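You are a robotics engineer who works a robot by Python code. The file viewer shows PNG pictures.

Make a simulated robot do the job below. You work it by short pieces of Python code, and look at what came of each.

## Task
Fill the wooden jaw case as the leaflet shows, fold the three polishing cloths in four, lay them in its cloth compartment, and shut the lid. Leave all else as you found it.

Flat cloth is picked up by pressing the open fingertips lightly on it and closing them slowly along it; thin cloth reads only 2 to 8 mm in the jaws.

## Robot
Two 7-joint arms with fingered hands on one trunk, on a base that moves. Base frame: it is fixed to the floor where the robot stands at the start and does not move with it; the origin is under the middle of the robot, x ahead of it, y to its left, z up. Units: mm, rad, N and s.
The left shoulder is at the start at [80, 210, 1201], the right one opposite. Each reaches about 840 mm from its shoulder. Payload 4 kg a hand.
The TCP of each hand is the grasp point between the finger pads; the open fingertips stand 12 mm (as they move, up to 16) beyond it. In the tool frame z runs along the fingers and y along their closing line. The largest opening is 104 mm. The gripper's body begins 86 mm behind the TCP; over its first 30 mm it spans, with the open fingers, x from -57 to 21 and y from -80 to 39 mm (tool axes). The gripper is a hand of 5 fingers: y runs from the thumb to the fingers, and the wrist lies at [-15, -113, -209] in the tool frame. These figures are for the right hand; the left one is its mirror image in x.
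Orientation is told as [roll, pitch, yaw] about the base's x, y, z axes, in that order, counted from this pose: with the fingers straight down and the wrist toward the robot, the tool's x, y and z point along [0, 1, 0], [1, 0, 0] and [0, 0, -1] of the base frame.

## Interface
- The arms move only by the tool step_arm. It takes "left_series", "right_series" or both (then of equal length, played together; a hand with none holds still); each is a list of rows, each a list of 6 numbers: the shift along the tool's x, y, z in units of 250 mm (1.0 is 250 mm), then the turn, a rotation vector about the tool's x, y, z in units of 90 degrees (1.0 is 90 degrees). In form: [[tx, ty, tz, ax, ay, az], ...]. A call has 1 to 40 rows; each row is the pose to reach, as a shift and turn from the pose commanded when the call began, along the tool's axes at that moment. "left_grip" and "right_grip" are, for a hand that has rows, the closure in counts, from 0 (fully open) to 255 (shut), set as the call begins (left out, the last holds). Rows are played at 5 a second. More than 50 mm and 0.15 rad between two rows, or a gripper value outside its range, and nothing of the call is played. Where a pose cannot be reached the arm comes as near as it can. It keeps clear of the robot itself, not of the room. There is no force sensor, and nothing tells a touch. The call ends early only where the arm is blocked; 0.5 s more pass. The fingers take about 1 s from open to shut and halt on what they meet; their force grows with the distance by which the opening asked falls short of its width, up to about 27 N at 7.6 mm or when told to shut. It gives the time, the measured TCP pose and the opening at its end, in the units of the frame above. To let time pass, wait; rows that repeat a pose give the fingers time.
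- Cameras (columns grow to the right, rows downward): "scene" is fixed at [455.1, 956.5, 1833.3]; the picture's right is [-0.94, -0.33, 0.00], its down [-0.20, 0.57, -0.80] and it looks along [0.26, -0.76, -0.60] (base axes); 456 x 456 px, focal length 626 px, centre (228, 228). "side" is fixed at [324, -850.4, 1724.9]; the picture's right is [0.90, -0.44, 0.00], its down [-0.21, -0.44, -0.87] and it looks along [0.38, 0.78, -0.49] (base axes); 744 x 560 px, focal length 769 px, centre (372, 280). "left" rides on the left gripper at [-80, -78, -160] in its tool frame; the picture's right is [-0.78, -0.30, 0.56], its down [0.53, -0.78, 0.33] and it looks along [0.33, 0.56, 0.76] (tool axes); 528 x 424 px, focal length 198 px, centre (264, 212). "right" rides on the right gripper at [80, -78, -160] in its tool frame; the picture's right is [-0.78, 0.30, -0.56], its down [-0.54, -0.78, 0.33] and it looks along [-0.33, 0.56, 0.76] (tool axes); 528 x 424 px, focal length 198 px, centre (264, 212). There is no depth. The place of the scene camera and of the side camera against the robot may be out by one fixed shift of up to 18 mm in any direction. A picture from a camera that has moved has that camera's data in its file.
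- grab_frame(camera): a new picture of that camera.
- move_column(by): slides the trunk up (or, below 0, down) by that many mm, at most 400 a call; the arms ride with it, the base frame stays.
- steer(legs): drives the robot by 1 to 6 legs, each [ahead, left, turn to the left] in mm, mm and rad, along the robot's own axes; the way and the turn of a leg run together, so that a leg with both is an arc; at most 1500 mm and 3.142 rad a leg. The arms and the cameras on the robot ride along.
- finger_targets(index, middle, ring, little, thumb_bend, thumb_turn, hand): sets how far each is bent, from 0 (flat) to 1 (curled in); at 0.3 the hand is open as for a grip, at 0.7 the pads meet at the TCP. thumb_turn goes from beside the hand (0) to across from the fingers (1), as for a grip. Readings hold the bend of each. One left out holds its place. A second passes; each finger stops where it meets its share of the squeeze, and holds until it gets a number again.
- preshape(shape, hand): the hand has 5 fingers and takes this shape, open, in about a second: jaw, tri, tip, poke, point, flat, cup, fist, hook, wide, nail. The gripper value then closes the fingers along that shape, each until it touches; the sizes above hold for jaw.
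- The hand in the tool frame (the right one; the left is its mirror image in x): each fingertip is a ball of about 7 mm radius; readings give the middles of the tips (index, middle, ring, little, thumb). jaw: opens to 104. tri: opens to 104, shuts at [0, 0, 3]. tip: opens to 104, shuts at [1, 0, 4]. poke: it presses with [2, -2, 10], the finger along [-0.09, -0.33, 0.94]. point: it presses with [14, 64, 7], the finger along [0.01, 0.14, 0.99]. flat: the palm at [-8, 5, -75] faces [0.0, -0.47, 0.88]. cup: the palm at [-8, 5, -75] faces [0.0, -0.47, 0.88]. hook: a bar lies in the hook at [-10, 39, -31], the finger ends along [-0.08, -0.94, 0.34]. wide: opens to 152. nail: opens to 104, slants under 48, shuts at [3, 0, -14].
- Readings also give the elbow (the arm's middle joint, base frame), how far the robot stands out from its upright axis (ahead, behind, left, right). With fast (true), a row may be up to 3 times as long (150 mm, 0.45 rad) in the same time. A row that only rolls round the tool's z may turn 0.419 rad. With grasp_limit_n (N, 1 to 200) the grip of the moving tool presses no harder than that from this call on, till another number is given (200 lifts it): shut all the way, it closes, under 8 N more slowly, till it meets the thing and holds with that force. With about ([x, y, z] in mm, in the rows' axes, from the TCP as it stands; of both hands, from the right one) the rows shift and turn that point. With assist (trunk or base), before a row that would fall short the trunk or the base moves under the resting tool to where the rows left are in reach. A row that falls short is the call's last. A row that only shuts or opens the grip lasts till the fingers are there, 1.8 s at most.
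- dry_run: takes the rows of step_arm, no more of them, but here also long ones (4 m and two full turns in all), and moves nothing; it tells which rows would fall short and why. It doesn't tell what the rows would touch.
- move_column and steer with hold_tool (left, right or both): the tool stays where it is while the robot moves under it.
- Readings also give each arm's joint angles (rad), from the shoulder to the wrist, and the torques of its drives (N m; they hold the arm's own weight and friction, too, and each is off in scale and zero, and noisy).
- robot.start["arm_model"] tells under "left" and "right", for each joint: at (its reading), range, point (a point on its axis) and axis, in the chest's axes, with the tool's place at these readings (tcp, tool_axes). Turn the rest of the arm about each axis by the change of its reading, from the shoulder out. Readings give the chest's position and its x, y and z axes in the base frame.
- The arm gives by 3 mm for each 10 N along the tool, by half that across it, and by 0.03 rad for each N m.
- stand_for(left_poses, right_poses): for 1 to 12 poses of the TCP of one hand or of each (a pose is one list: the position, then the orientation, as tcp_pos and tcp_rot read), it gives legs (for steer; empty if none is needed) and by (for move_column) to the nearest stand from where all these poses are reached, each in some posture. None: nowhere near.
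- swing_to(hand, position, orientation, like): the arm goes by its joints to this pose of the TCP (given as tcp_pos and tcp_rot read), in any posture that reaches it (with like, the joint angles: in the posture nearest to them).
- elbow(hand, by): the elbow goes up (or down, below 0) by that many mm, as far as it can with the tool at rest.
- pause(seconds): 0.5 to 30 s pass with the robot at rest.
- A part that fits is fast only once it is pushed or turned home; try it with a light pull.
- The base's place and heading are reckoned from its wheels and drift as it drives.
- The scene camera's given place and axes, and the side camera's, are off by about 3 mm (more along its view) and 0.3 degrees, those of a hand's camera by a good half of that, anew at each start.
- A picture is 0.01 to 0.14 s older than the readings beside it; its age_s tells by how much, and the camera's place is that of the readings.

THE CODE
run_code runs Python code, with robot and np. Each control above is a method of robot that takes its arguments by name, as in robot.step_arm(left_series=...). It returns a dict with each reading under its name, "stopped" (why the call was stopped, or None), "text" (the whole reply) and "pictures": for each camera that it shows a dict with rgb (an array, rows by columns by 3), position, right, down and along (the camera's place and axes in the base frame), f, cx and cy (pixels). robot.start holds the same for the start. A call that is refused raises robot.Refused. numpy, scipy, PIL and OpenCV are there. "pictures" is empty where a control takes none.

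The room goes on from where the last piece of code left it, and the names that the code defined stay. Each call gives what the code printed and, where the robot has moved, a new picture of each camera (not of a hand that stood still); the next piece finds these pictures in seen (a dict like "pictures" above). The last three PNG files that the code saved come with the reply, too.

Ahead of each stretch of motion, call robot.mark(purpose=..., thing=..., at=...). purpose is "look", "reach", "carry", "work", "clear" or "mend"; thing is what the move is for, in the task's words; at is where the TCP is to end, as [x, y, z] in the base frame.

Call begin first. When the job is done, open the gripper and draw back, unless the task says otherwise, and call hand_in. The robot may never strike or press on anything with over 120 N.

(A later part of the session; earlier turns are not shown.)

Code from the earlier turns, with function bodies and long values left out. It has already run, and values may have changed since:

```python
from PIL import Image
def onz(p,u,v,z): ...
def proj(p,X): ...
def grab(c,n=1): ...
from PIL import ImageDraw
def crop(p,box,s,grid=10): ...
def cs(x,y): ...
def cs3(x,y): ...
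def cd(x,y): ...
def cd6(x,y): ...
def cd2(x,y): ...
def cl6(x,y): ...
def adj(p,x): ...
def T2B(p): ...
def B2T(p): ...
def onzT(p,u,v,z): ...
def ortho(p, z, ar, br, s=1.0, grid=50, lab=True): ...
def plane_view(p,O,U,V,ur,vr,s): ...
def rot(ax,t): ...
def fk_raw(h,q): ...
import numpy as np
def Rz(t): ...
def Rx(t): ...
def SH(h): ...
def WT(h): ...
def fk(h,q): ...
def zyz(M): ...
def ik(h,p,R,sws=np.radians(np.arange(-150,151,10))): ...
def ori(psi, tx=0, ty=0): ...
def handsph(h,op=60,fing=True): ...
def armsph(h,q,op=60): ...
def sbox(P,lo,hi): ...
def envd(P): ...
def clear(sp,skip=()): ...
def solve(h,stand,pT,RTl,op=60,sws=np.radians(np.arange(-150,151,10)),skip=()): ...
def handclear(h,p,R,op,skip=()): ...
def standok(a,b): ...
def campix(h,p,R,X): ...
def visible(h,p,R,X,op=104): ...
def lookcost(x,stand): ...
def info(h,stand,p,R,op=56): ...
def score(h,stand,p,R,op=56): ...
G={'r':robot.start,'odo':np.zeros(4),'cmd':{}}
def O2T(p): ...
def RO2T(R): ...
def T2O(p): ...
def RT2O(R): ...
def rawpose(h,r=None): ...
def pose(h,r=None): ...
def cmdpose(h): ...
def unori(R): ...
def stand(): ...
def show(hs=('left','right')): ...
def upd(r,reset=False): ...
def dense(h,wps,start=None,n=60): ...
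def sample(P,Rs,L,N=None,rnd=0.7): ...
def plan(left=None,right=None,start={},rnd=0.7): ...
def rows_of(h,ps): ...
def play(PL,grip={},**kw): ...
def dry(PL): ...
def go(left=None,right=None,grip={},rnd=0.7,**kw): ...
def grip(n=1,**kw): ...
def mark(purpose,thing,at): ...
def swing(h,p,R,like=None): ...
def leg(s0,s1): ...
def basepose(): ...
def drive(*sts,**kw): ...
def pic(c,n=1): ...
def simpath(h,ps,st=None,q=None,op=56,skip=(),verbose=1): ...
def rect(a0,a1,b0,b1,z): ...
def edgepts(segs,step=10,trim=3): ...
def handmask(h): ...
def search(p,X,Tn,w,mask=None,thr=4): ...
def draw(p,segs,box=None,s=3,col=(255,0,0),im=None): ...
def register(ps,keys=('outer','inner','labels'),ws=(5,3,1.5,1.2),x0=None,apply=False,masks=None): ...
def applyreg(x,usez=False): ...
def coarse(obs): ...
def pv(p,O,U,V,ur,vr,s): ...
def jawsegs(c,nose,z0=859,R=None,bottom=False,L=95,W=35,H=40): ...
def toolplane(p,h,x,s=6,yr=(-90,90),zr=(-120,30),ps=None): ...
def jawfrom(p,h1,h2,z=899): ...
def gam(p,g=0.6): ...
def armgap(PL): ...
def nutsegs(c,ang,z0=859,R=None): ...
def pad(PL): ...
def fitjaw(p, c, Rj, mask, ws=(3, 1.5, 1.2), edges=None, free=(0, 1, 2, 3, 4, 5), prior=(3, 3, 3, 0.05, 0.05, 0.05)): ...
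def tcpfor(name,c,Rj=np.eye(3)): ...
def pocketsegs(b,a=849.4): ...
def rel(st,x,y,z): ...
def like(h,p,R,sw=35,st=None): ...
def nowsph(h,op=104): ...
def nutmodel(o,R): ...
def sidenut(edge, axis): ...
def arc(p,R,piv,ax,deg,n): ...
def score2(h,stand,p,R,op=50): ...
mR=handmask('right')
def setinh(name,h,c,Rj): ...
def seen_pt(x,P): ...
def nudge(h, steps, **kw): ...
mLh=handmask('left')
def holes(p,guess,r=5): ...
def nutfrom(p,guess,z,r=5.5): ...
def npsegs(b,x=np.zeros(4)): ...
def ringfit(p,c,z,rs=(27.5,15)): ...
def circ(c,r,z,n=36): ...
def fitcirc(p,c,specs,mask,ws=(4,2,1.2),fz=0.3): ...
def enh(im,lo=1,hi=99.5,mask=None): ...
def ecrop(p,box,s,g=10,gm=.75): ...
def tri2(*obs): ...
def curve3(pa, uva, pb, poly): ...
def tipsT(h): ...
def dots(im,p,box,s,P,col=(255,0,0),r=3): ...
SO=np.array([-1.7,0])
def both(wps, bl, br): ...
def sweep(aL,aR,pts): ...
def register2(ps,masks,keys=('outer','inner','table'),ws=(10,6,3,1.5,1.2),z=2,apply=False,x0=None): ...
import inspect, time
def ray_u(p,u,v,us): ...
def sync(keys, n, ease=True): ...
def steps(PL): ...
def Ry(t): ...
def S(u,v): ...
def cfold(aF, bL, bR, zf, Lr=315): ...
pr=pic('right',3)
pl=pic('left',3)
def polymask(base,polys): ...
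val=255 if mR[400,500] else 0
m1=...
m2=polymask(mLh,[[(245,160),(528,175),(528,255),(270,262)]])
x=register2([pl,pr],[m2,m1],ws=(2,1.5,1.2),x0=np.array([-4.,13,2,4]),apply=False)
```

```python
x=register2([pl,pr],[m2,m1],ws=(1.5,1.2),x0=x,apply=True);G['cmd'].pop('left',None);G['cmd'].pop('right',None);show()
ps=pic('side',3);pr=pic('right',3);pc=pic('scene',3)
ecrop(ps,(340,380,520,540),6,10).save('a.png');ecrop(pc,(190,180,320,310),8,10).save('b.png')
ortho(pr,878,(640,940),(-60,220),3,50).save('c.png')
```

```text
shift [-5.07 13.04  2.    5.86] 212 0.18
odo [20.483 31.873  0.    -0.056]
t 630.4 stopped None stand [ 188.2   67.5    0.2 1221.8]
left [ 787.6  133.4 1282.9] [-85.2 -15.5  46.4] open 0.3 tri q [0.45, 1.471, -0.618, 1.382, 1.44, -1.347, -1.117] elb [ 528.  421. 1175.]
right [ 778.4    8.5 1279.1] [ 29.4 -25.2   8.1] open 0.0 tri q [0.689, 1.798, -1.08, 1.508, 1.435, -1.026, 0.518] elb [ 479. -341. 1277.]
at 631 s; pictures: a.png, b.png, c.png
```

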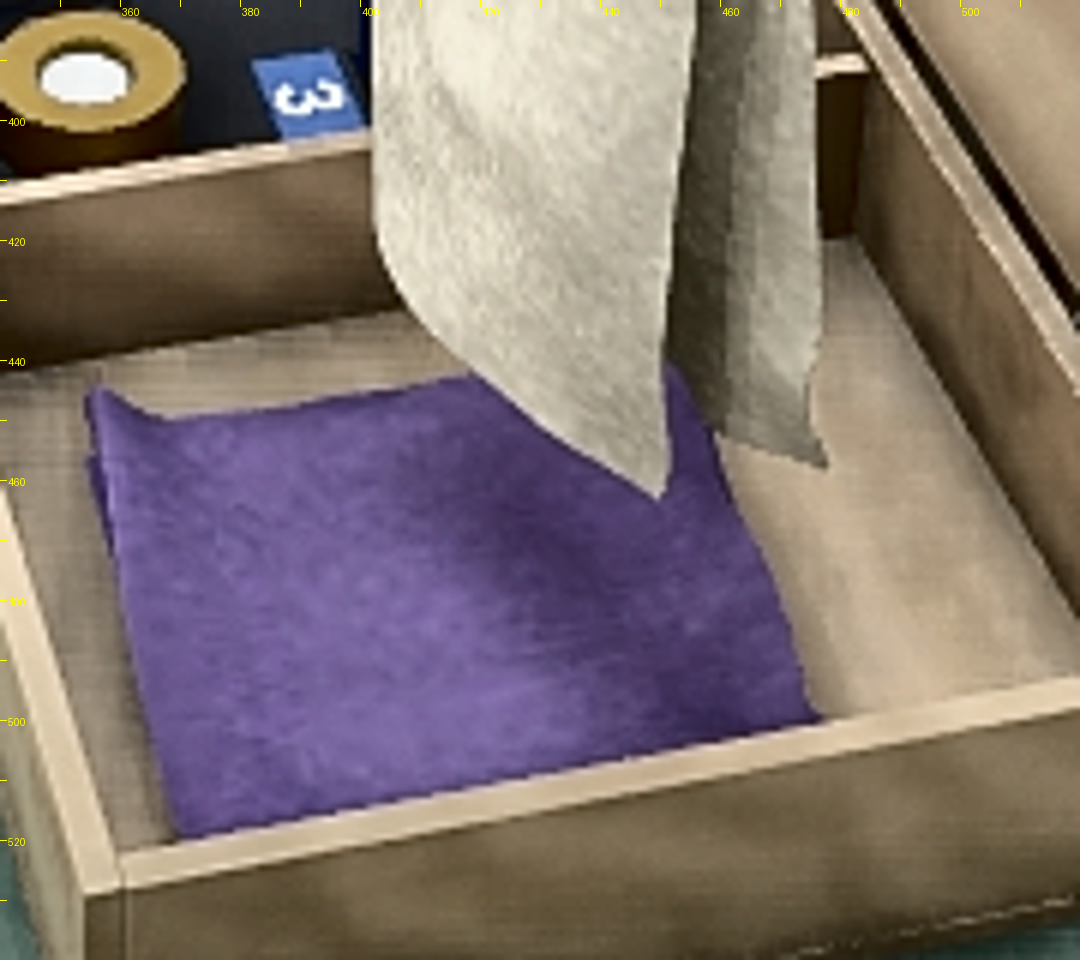

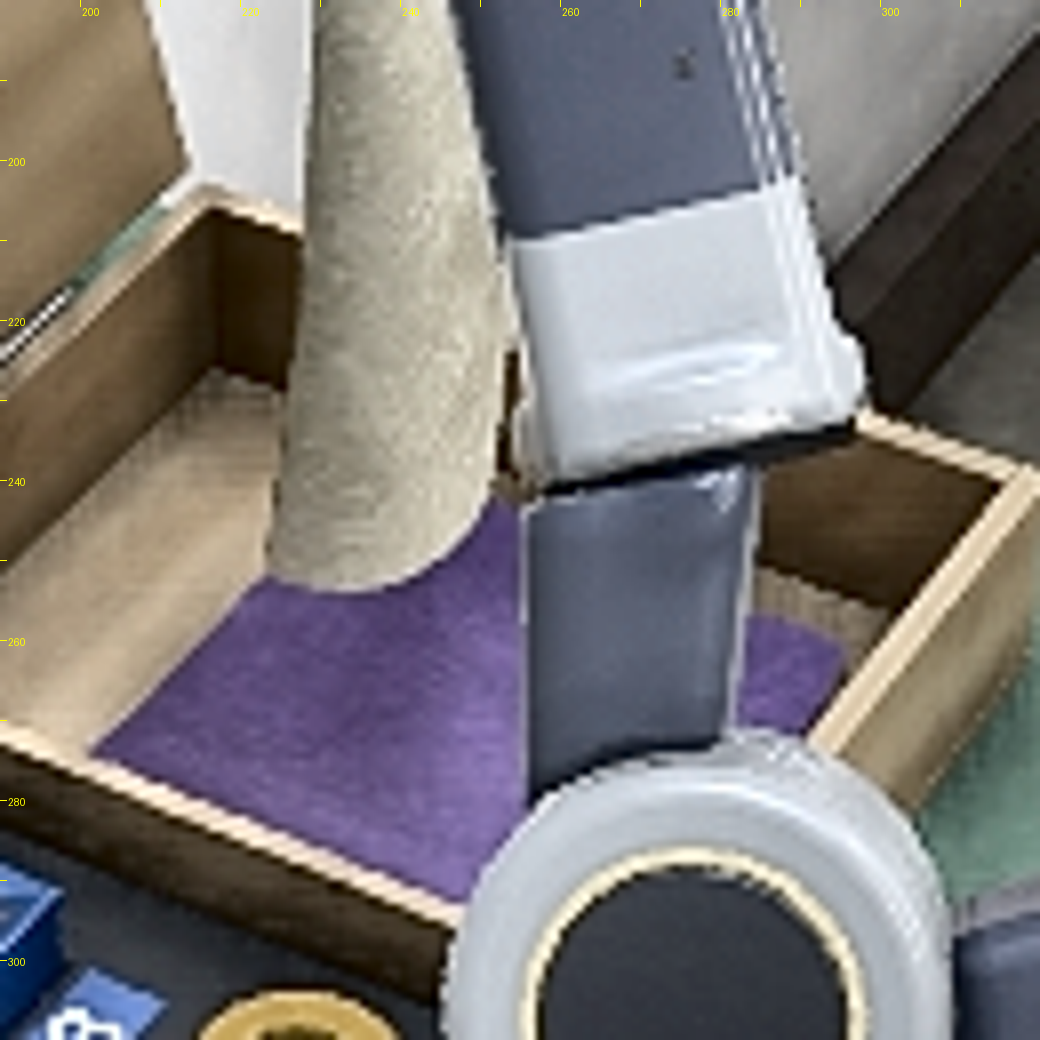

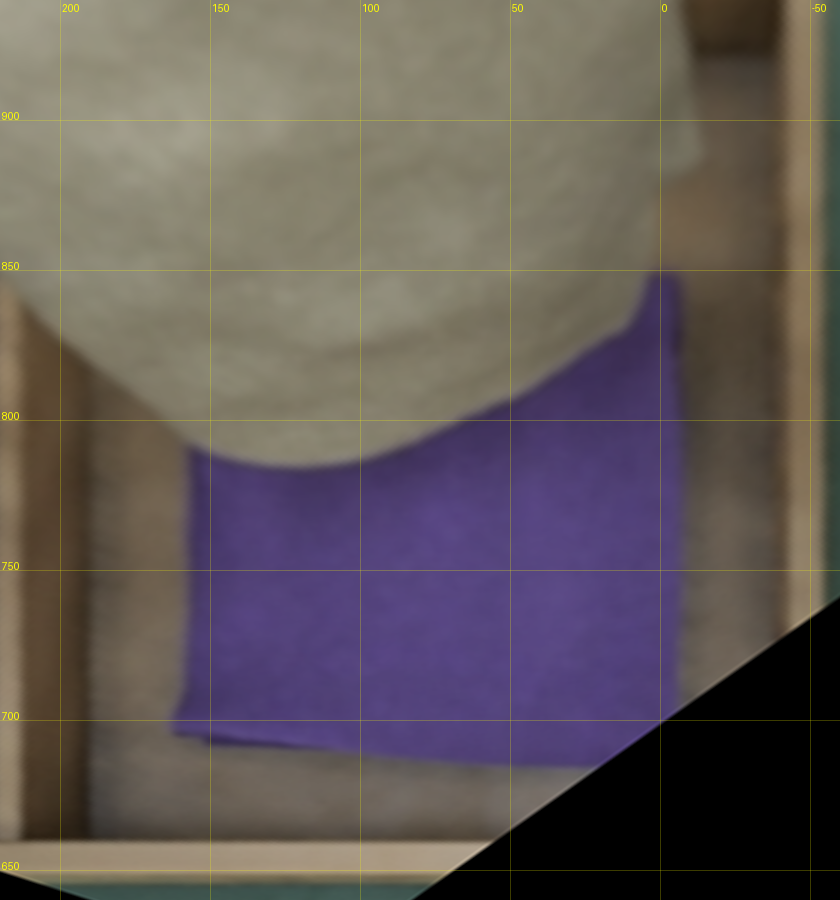

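```python
def S(u,v): return (ps,u+SO[0],v+SO[1])
tri2(S(450,463),(pr,181,347))
tri2(S(477.5,457.5),(pr,203,336.5))
for z in (945,955,965):print(z,onzT(pc,233,253.5,z),onzT(pc,223.5,251,z),onzT(pc,251,242,z),onzT(ps,404+SO[0],425,z))
print(proj(ps,T2B(tipsT('right')[[4]])).round(1))
```

```text
[798.5   6.8 963.9] miss [3.2, 3.2]
[830.9 -10.6 982.2] miss [2.4, 2.4]
945 [786.8 117.5 945. ] [809.4 120.9 945. ] [772.7  60.8 945. ] [761.4 121.3 945. ]
955 [780.6 127.9 955. ] [803.  131.3 955. ] [766.7  72.  955. ] [757.9 109.8 955. ]
965 [774.5 138.5 965. ] [796.6 141.8 965. ] [760.8  83.2 965. ] [754.4  98.4 965. ]
[[444.3 269.8]]
at 631 s; pictures: none, as the robot has not moved
```

```python
cl,cr=cmdpose('left'),cmdpose('right')
Lk=[(850,1262,(-85,-15,46)),(882,1212,(-85,-15,45)),(835,1187,(-85,-14,43)),(765,1150,(-85,-12,39)),(705,1100,(-85,-10,34)),(668,1045,(-85,-8,28))]
Rk=[(836,1256,(30,-25,8)),(864,1204,(31,-25,6)),(825,1178,(33,-22,4)),(758,1141,(36,-18,2)),(700,1092,(40,-13,0)),(665,1038,(42,-10,0))]
PL=sync({'left':[cl]+[((a,138,z),ori(*o)) for a,z,o in Lk],'right':[cr]+[((a,11,z),ori(*o)) for a,z,o in Rk]},24,ease=False)
steps(PL);print(armgap(PL),[int(np.linalg.norm(a[0]-b[0])) for a,b in zip(PL['left'],PL['right'])])
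for h in PL: simpath(h,PL[h],op=0)
print(max(p[0] for p,_ in PL['right']),max(p[0] for p,_ in PL['left']))
```

```text
left max mm 20.5 max rad 0.028
right max mm 20.2 max rad 0.029
[58, 57, 57, 57, 56, 55, 54, 53, 53, 52, 52, 52, 51, 50, 49, 47, 46, 44, 43, 41, 40, 40, 39, 38] [126, 126, 127, 127, 128, 128, 128, 128, 128, 128, 127, 127, 127, 127, 127, 127, 127, 127, 127, 127, 127, 127, 127, 127]
left rows 24 clear (102.8, 'case', 0, 23) margin (0.62, 6, 23) end sw 39 [ 0.71  0.88 -0.96  1.92  1.19 -1.39 -0.88]
right rows 24 clear (97.9, 'case', 6, 23) margin (0.38, 2, 0) end sw 78 [ 0.83  1.4  -1.45  1.97  1.13 -0.99  0.46]
864.0 882.0
at 631 s; pictures: none, as the robot has not moved
```

```python
mark('carry','cream polishing cloth, lower half into the cloth compartment',(665,11,1038))
play(PL);show();time.sleep(1.5)
ps=pic('side',3);pr=pic('right',3);pc=pic('scene',3);pl=pic('left',2)
ecrop(ps,(330,340,550,540),5,10).save('a.png');ecrop(pc,(180,190,320,320),7,10).save('b.png')
Image.fromarray(gam(pr,.75)['rgb']).resize((1056,848),Image.BICUBIC).save('c.png')
```

```text
left joints allow a turn about the tool's z of: [2.967, -5.061] | right joints allow a turn about the tool's z of: [2.443, -3.316]
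t 636.5 stopped None stand [ 186.    68.2    0.2 1221.4]
left [ 667.1  137.8 1045.7] [-85.   -8.6  27.8] open 0.3 tri q [0.693, 0.867, -0.927, 1.913, 1.185, -1.403, -0.887] elb [ 421.  434. 1014.]
right [ 666.8   11.5 1037.6] [ 41.9 -10.1   0.2] open 0.0 tri q [0.833, 1.45, -1.478, 1.957, 1.148, -0.944, 0.478] elb [ 450. -374. 1184.]
at 637 s; pictures: scene, right, left, side, a.png, b.png, c.png
```

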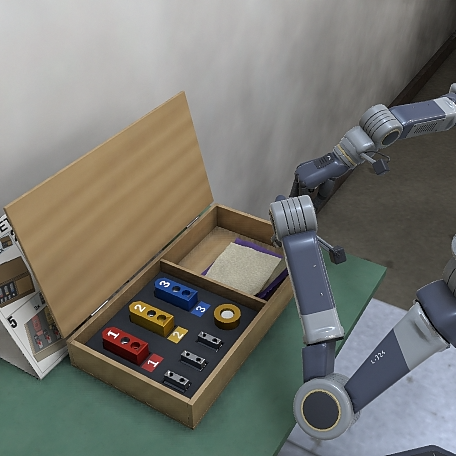

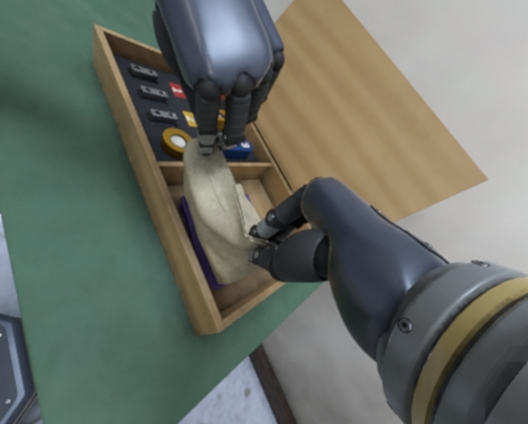

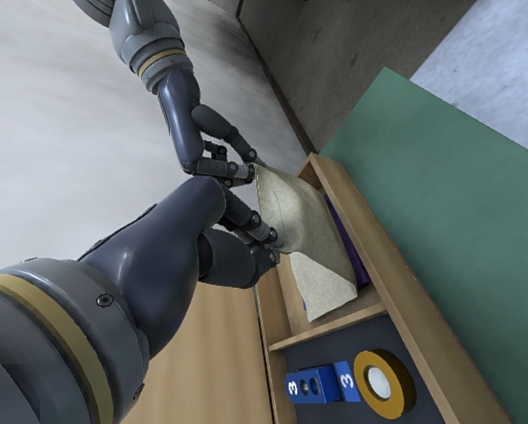

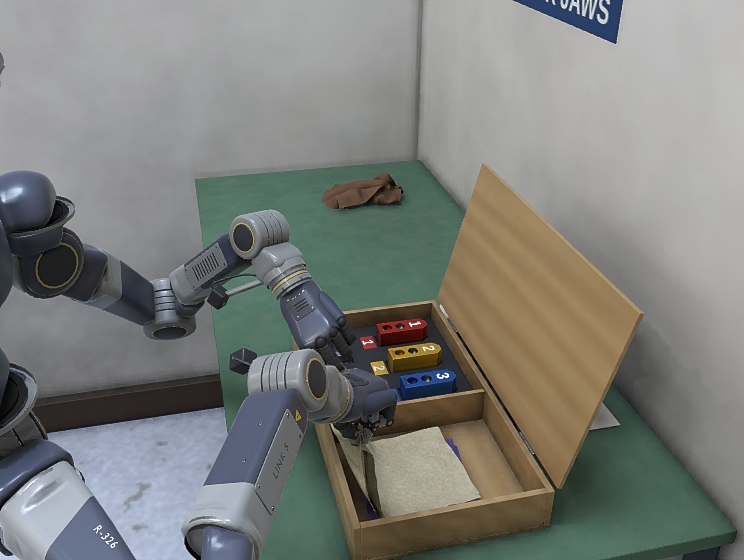

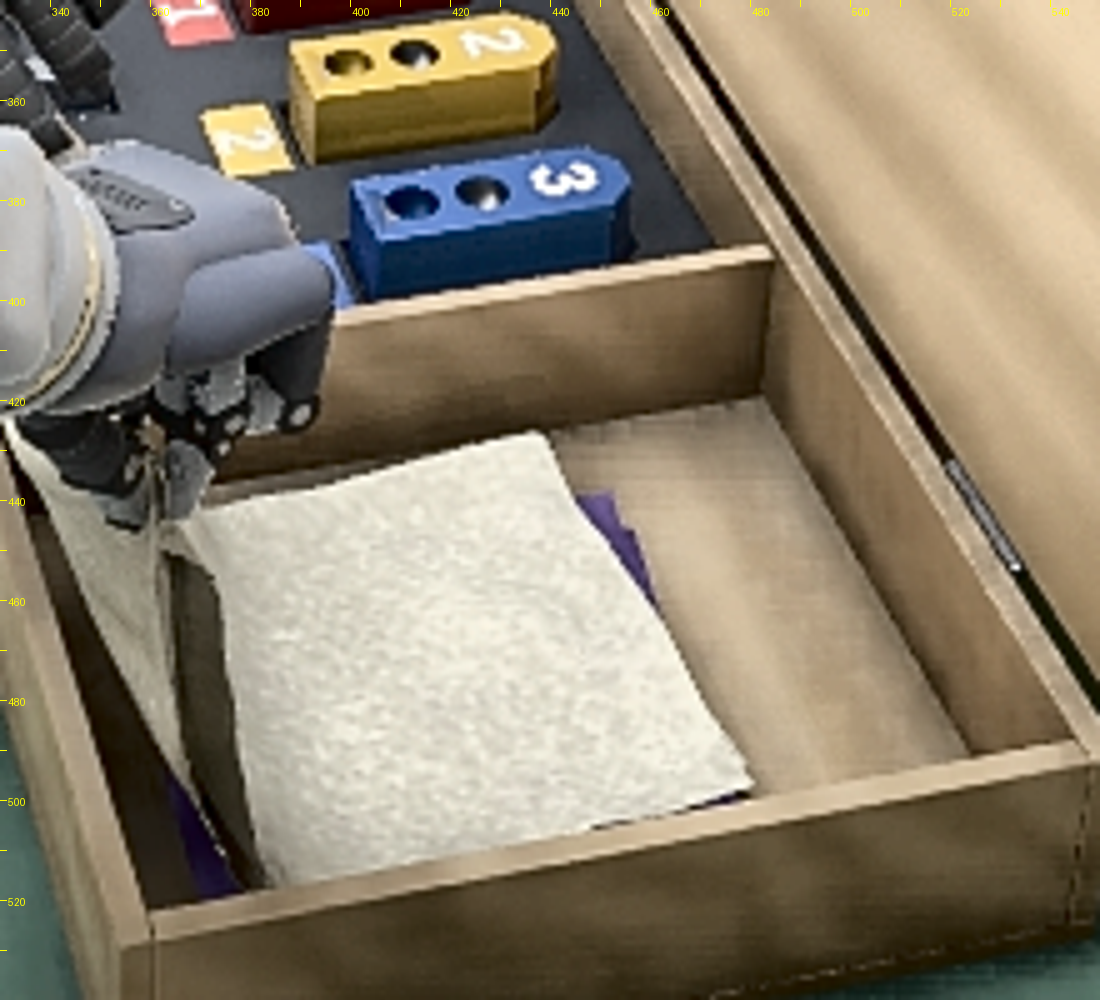

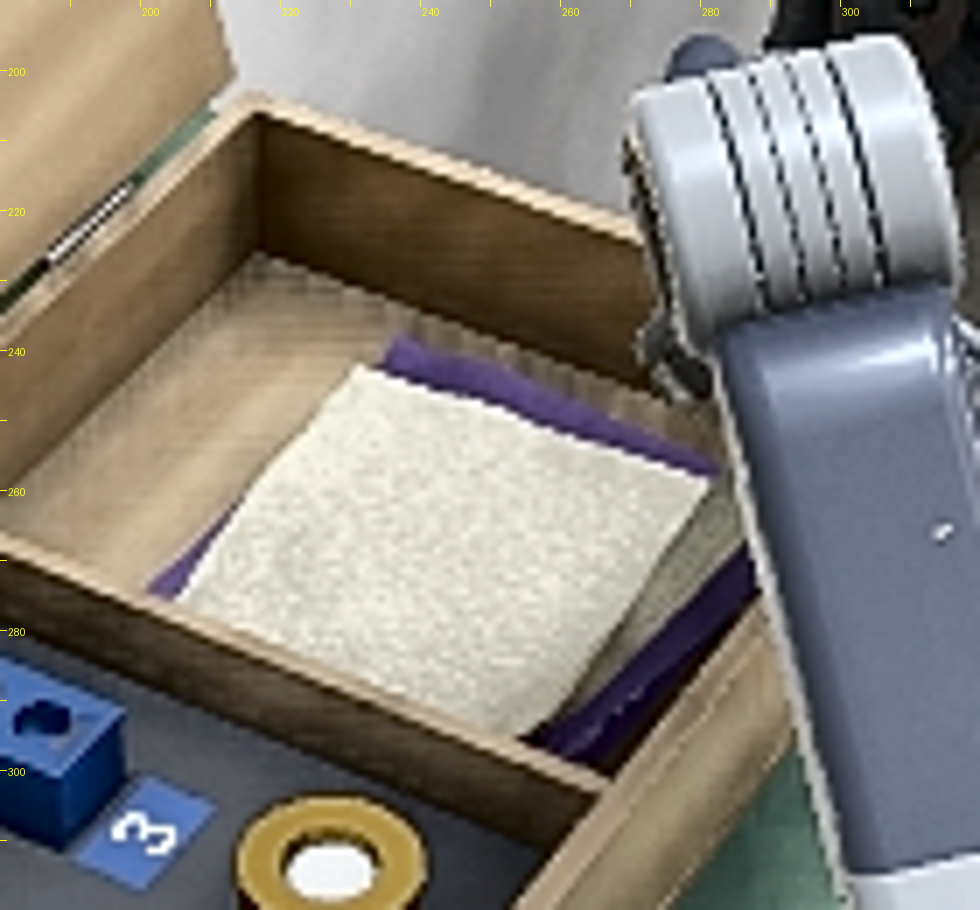

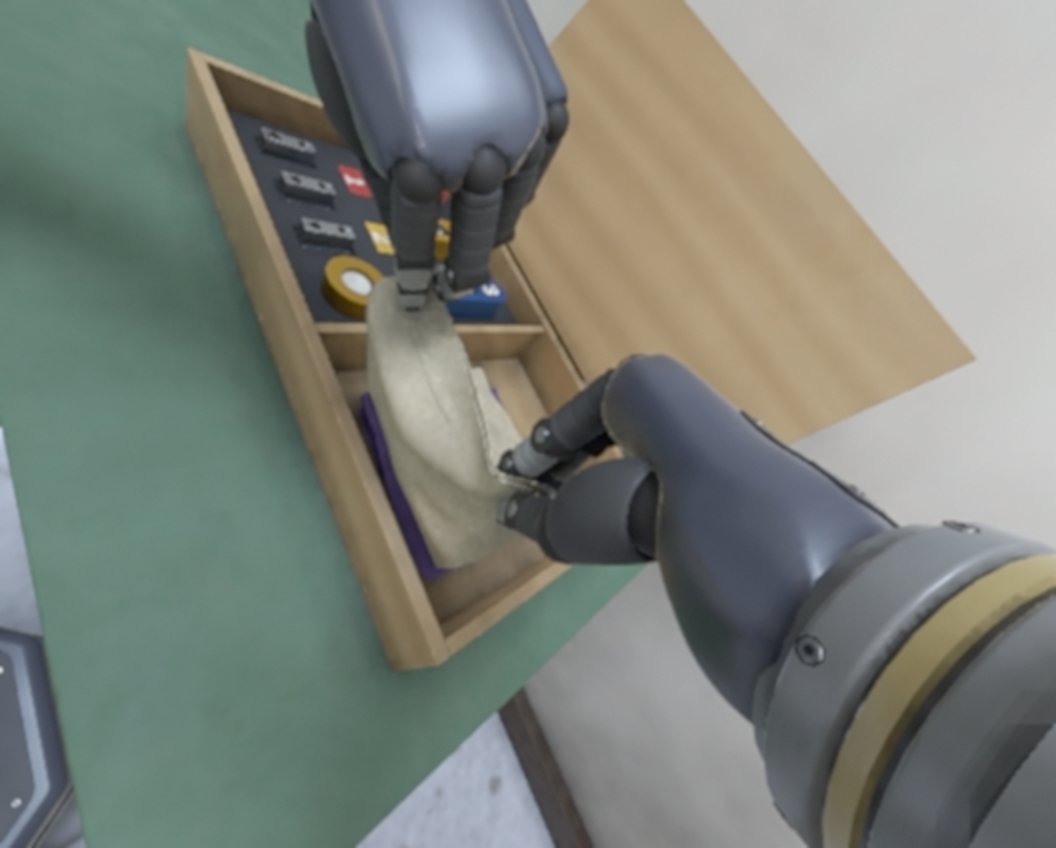

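```python
def S(u,v): return (ps,u+SO[0],v+SO[1])
tri2(S(480.5,497),(pc,231,242))
tri2(S(438.5,426),(pl,309,321),(pr,240,184))
print(onzT(ps,480.5+SO[0],497,882),onzT(pc,231,242,882),onzT(ps,438.5+SO[0],426,895),onzT(pl,309,321,895),onzT(pl,357,296,885),onzT(pc,281,259,885))
ortho(pl,885,(640,940),(-60,220),3,50).save('a.png');ortho(pc,883,(640,940),(-60,220),3,50).save('b.png')
```

```text
[851.7  13.2 879.1] miss [1.8, 1.8]
[838.3 175.  884.5] miss [0.9, 2.1, 1.3]
[848.5   9.6 882. ] [852.   15.7 882. ] [833.  162.5 895. ] [828.2 177.5 895. ] [721.6 170.9 885. ] [716.9  13.6 885. ]
at 637 s; pictures: a.png, b.png
```

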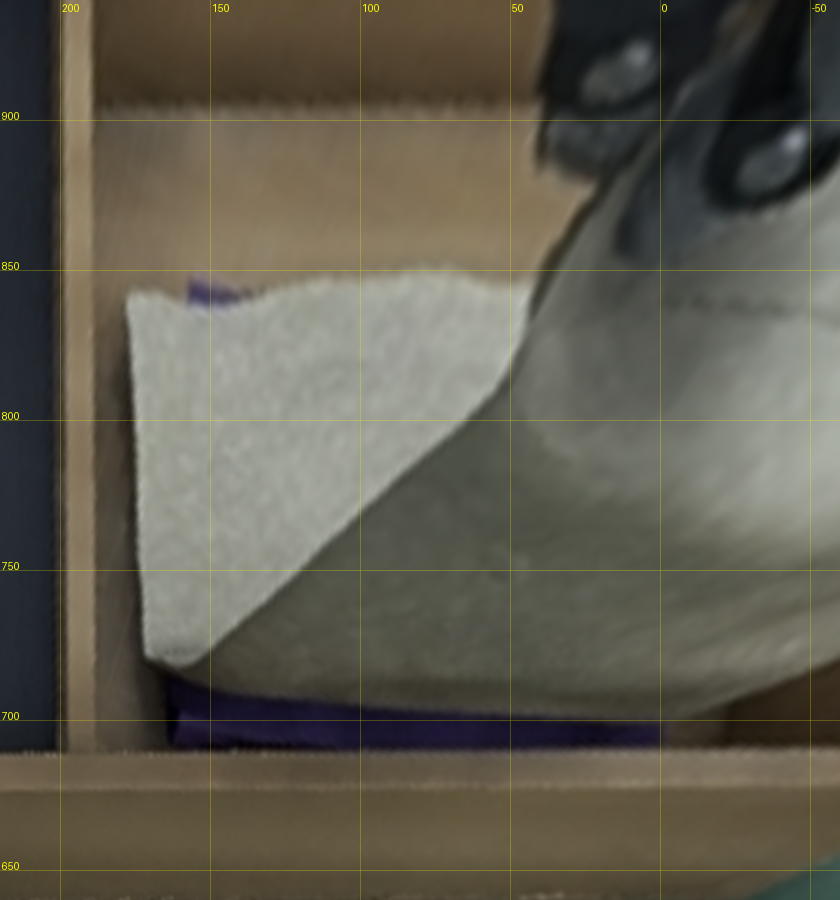

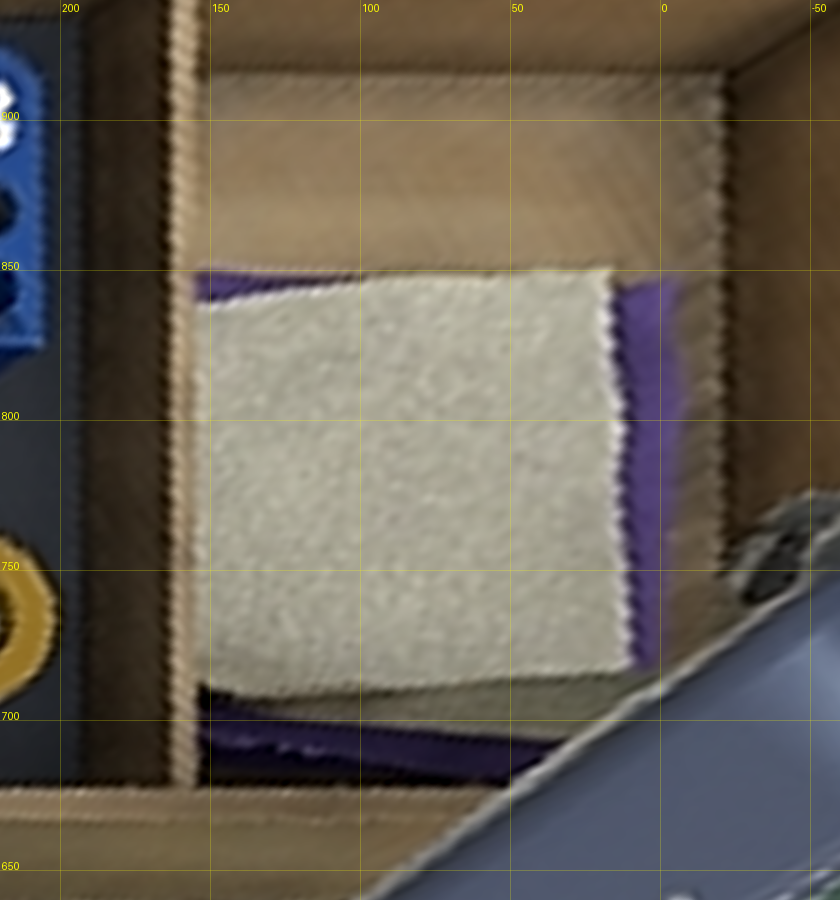

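```python
for o in [(-66,-4,8),(-55,0,8),(-50,4,10),(-60,8,10),(-45,0,5)]:
  for b in (152,157):
    print(o,b,[handclear('left',np.array([821,b,905.]),ori(*o),op) for op in (0,18,26)])
print([handclear('right',np.array([834,27,903.]),ori(32,-5,0),op) for op in (0,18,26)])
```

```text
(-66, -4, 8) 152 [(17.7, 'case', 7), (11.1, 'case', 7), (8.1, 'case', 7)]
(-66, -4, 8) 157 [(12.7, 'case', 7), (6.1, 'case', 7), (3.2, 'case', 7)]
(-55, 0, 8) 152 [(21.4, 'case', 7), (15.6, 'case', 7), (13.0, 'case', 7)]
(-55, 0, 8) 157 [(16.5, 'case', 7), (10.7, 'case', 7), (8.1, 'case', 7)]
(-50, 4, 10) 152 [(23.2, 'case', 0), (19.3, 'case', 7), (17.0, 'case', 7)]
(-50, 4, 10) 157 [(19.7, 'case', 7), (14.4, 'case', 7), (12.1, 'case', 7)]
(-60, 8, 10) 152 [(22.7, 'case', 0), (18.6, 'case', 7), (16.1, 'case', 7)]
(-60, 8, 10) 157 [(19.5, 'case', 7), (13.8, 'case', 7), (11.3, 'case', 7)]
(-45, 0, 5) 152 [(22.7, 'case', 7), (17.7, 'case', 7), (15.5, 'case', 7)]
(-45, 0, 5) 157 [(17.8, 'case', 7), (12.8, 'case', 7), (10.5, 'case', 7)]
[(23.4, 'case', 6), (22.6, 'case', 6), (22.3, 'case', 6)]
at 637 s; pictures: none, as the robot has not moved
```

```python
cl,cr=cmdpose('left'),cmdpose('right')
Lk=[(700,145,1018,(-80,-5,24)),(755,151,985,(-72,0,19)),(800,155,942,(-64,4,14)),(822,156,907,(-58,6,10))]
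Rk=[(705,17,1012,(40,-9,0)),(764,23,980,(37,-8,0)),(812,26,938,(34,-6,0)),(834,27,903,(32,-5,0))]
PL=sync({'left':[cl]+[((a,b,z),ori(*o)) for a,b,z,o in Lk],'right':[cr]+[((a,b,z),ori(*o)) for a,b,z,o in Rk]},14)
steps(PL);print(armgap(PL),[int(np.linalg.norm(a[0]-b[0])) for a,b in zip(PL['left'],PL['right'])])
for h in PL: simpath(h,PL[h],op=0)
mark('work','cream polishing cloth, second fold',(834,27,903))
play(PL);show();time.sleep(1)
ps=pic('side',3);pr=pic('right',3);pc=pic('scene',3);pl=pic('left',2)
ecrop(ps,(330,340,550,540),5,10).save('a.png');ecrop(pc,(180,190,320,320),7,10).save('b.png')
Image.fromarray(gam(pr,.75)['rgb']).resize((1056,848),Image.BICUBIC).save('c.png')
```

```text
left max mm 24.4 max rad 0.074
right max mm 25.2 max rad 0.022
[38, 38, 38, 38, 37, 36, 36, 36, 37, 38, 39, 40, 40, 41] [127, 127, 127, 128, 128, 128, 128, 128, 129, 129, 129, 129, 129, 129]
left rows 14 clear (20.3, 'case', 7, 13) margin (0.62, 6, 2) end sw 39 [ 0.26  1.   -0.83  1.04  0.85 -1.24 -0.63]
right rows 14 clear (23.4, 'case', 6, 13) margin (0.63, 4, 0) end sw 81 [ 0.4   1.28 -1.57  1.12  1.12 -0.73  0.28]
left joints allow a turn about the tool's z of: [0.873, -1.92] | right joints allow a turn about the tool's z of: [1.92, -1.047]
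t 639.9 stopped None stand [ 187.9   67.9    0.2 1221.1]
left [820.9 154.  909.7] [-58.4   5.6   9.9] open 0.3 tri q [0.311, 1.037, -0.942, 1.061, 0.935, -1.208, -0.59] elb [ 497.  370. 1060.]
right [833.5  30.5 905.4] [32.  -5.3  0.3] open 0.0 tri q [0.405, 1.283, -1.576, 1.14, 1.115, -0.726, 0.295] elb [ 516. -273. 1137.]
at 640 s; pictures: scene, right, left, side, a.png, b.png, c.png
```

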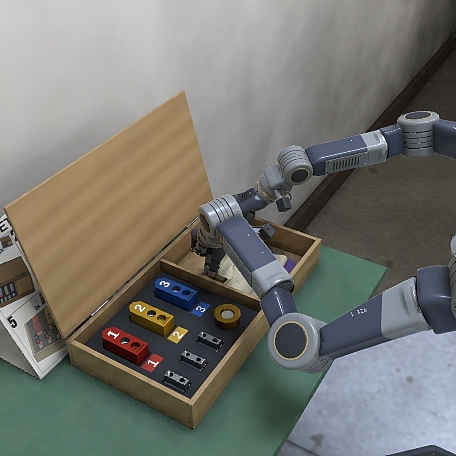

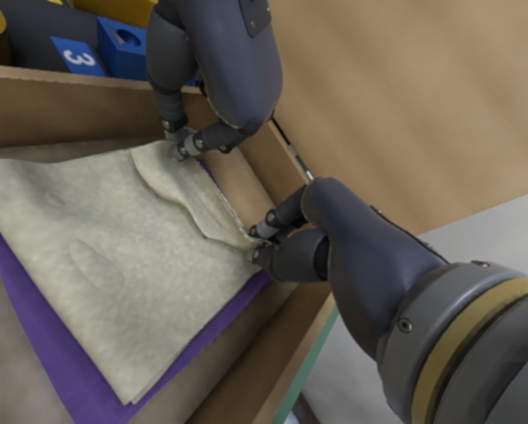

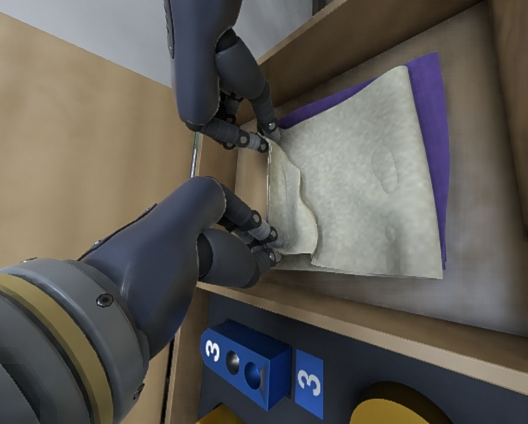

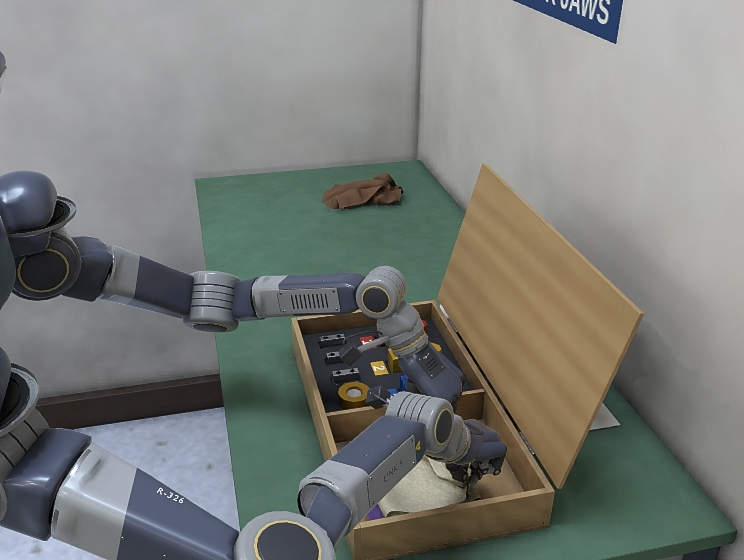

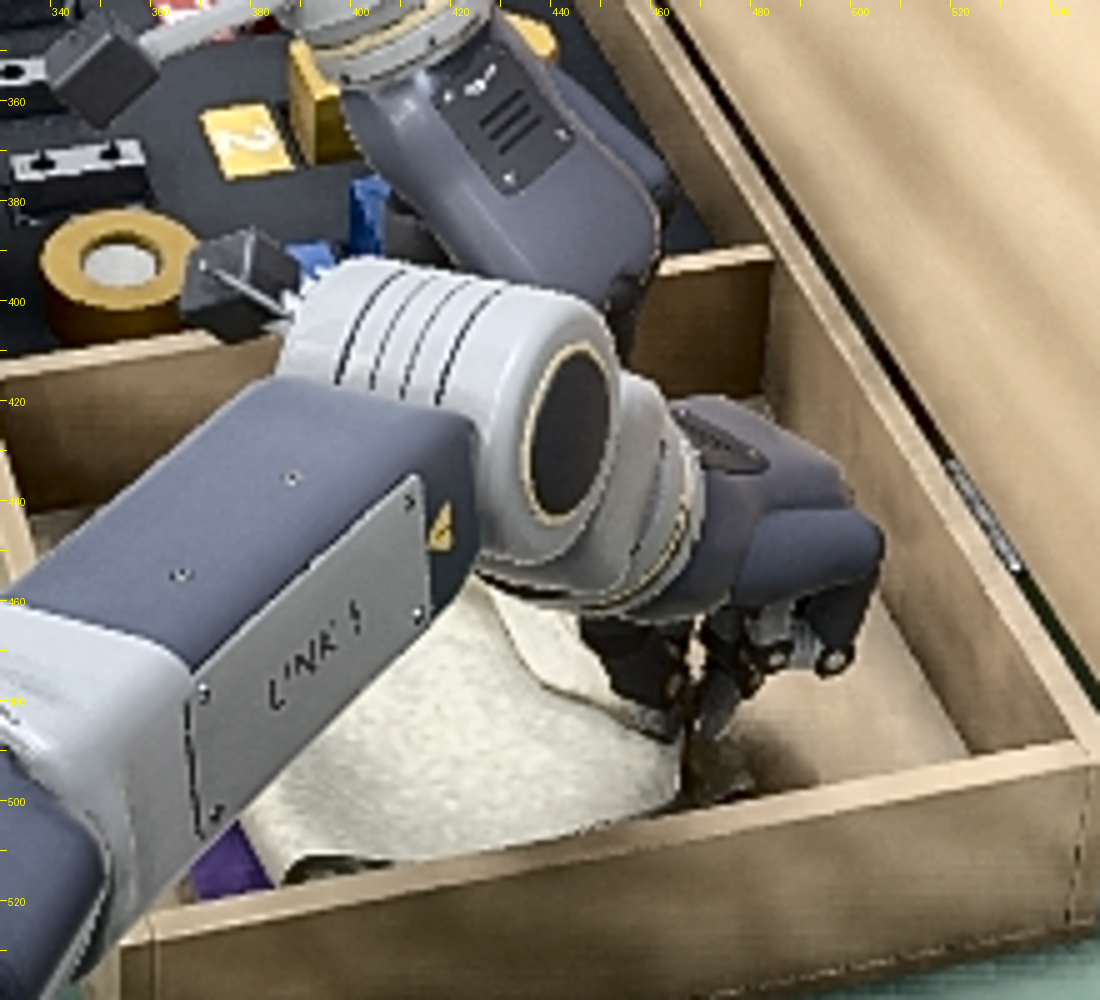

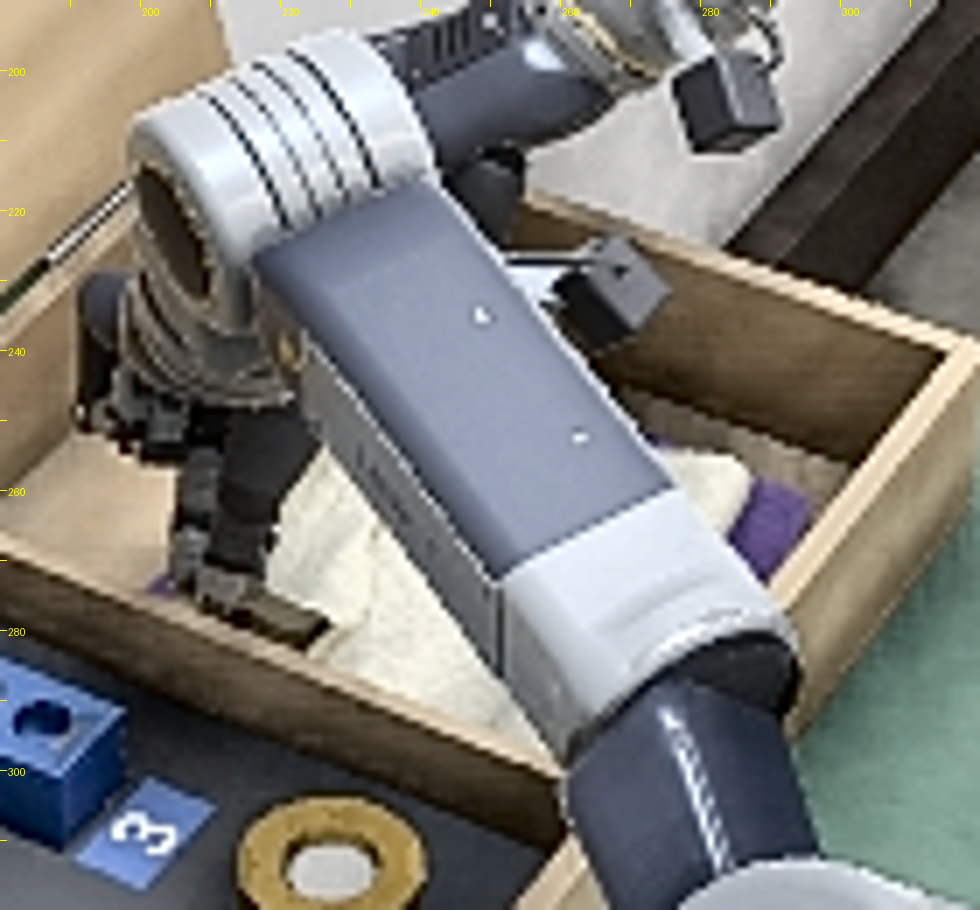

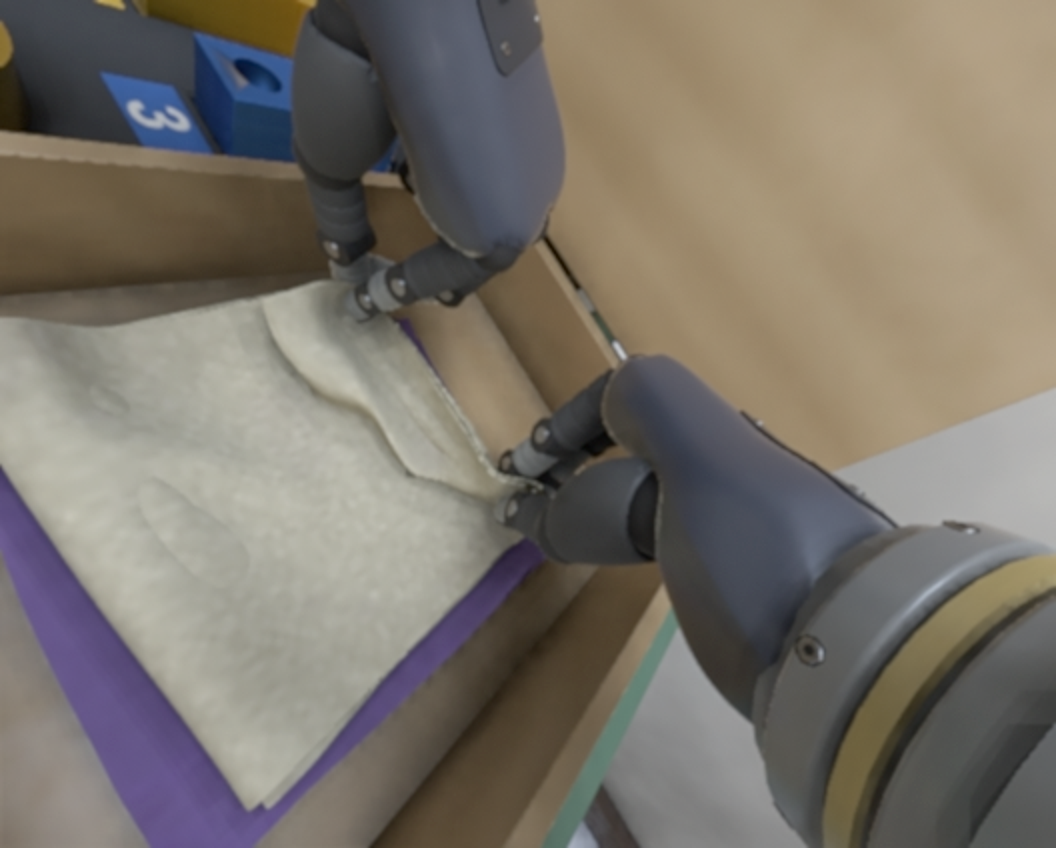

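```python
ortho(pl,892,(660,900),(-30,200),4,20).save('a.png');ortho(pr,892,(660,900),(-30,200),4,20).save('b.png')
ecrop(pl,(250,110,360,290),6,10).save('c.png')
tri2((pl,407,66),(pr,127,404))
tri2((pl,316,252),(pr,132,150))
tri2((pl,299,170),(pr,207,237))
```

```text
[706.3   1.8 883.7] miss [1.4, 1.4]
[776.  155.2 901.8] miss [0.1, 0.1]
[807.7  67.1 876.9] miss [2.1, 2.1]
at 640 s; pictures: a.png, b.png, c.png
```

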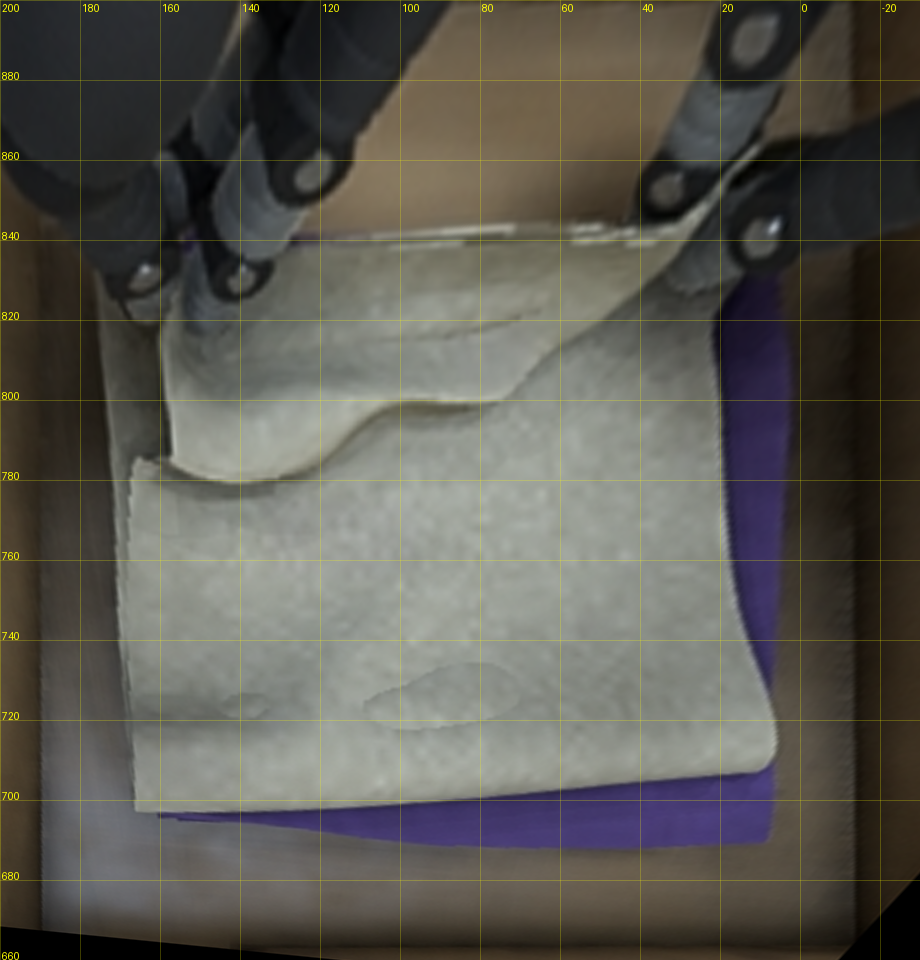

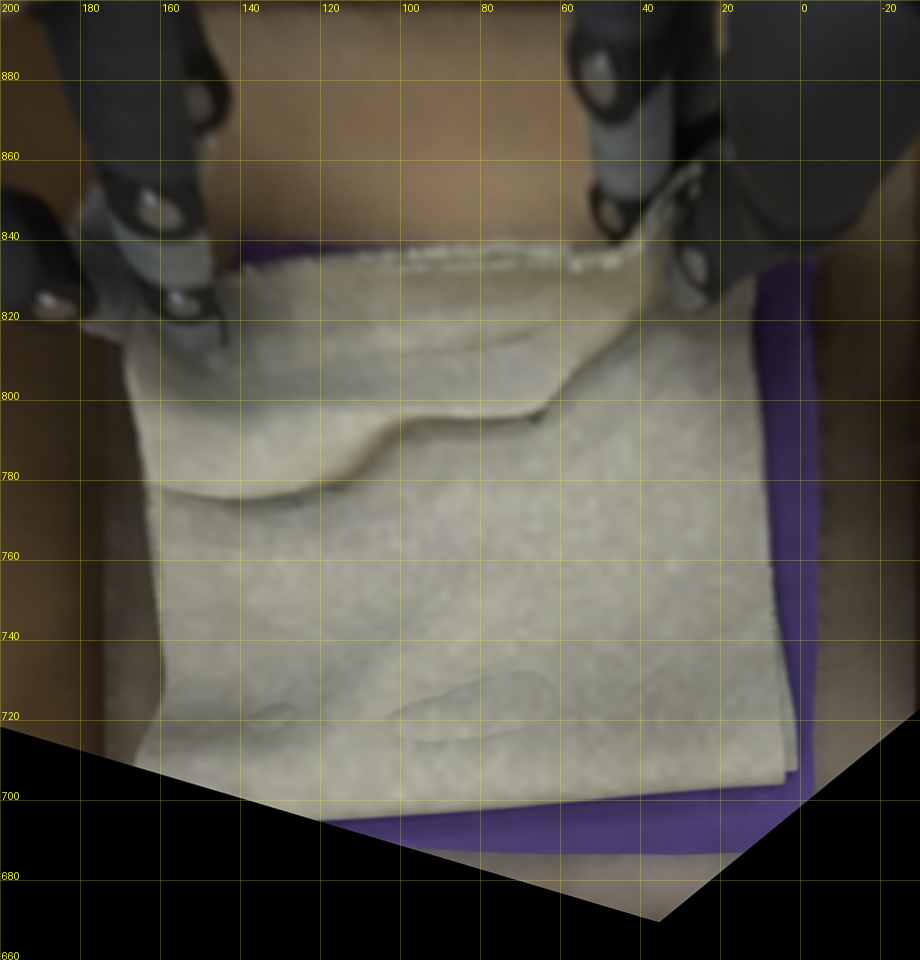

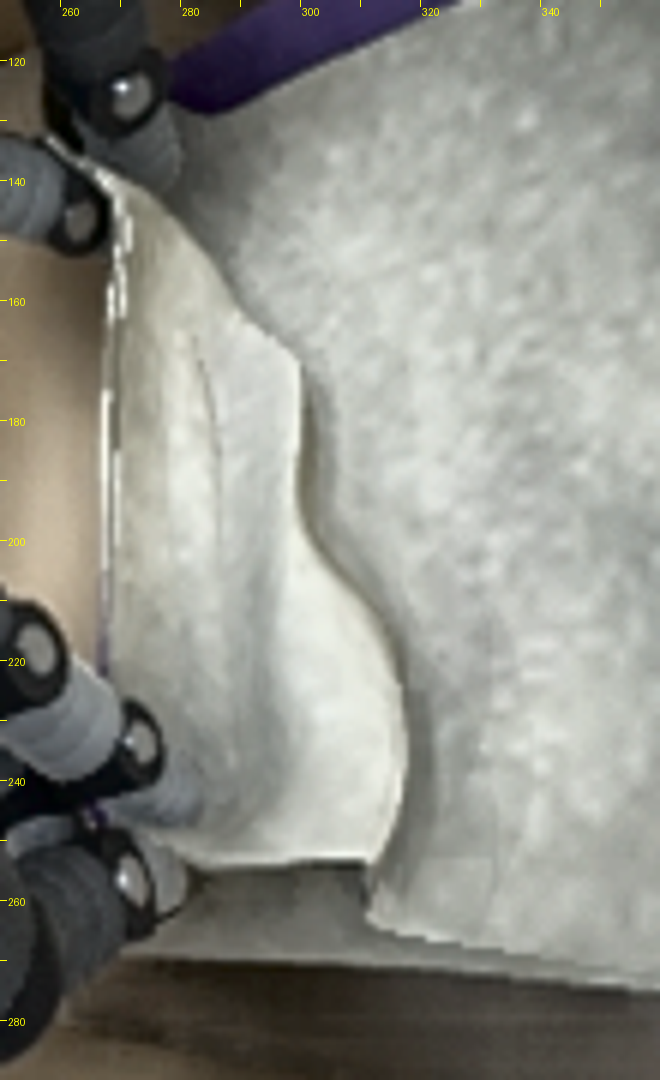

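```python
mark('clear','cream polishing cloth',(790,27,1020))
cl,cr=cmdpose('left'),cmdpose('right')
PL=plan(left=[(cl[0]+[3,-2,1],cl[1],.03),(cl[0]+[7,-2,30],cl[1],.25),((815,175,990),ori(-48,0,6),.6),((760,235,1060),ori(-30,-10,0),.8)],
        right=[(cr[0]+[3,0,1],cr[1],.03),(cr[0]+[6,0,32],cr[1],.25),((820,20,990),ori(34,-5),.6),((755,15,1060),ori(40,-10),.8)])
print(len(PL['left']),armgap(PL))
for h in PL: simpath(h,PL[h],op=24)
play(PL,{'left':196,'right':196});show();time.sleep(1)
ps=pic('side',3);pr=pic('right',3);pc=pic('scene',3);pl=pic('left',2)
ecrop(pc,(180,190,320,320),7,10).save('a.png');ortho(pl,892,(640,940),(-60,220),3.3,50).save('b.png');ortho(pr,892,(640,940),(-60,220),3.3,50).save('c.png')
```

```text
14 [41, 40, 39, 39, 39, 39, 42, 53, 64, 79, 99, 121, 140, 147]
left rows 14 clear (13.2, 'case', 7, 0) margin (0.53, 6, 13) end sw 33 [ 0.63  0.96 -0.72  1.66  0.87 -1.48 -0.06]
right rows 14 clear (22.5, 'case', 6, 0) margin (0.66, 2, 13) end sw 81 [ 0.67  1.5  -1.41  1.61  1.29 -0.93  0.29]
left joints allow a turn about the tool's z of: [2.618, -3.142] | right joints allow a turn about the tool's z of: [3.142, -2.094]
t 643.8 stopped None stand [ 187.8   68.8    0.2 1221.6]
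left [ 759.3  236.8 1060.6] [-30.1 -10.    0. ] open 24.8 tri q [0.651, 0.979, -0.757, 1.662, 0.89, -1.457, -0.044] elb [ 444.  439. 1045.]
right [ 755.2   15.5 1058.2] [ 40.1 -10.    0.1] open 24.7 tri q [0.667, 1.503, -1.414, 1.613, 1.288, -0.934, 0.295] elb [ 487. -344. 1199.]
at 644 s; pictures: scene, right, left, side, a.png, b.png, c.png
```

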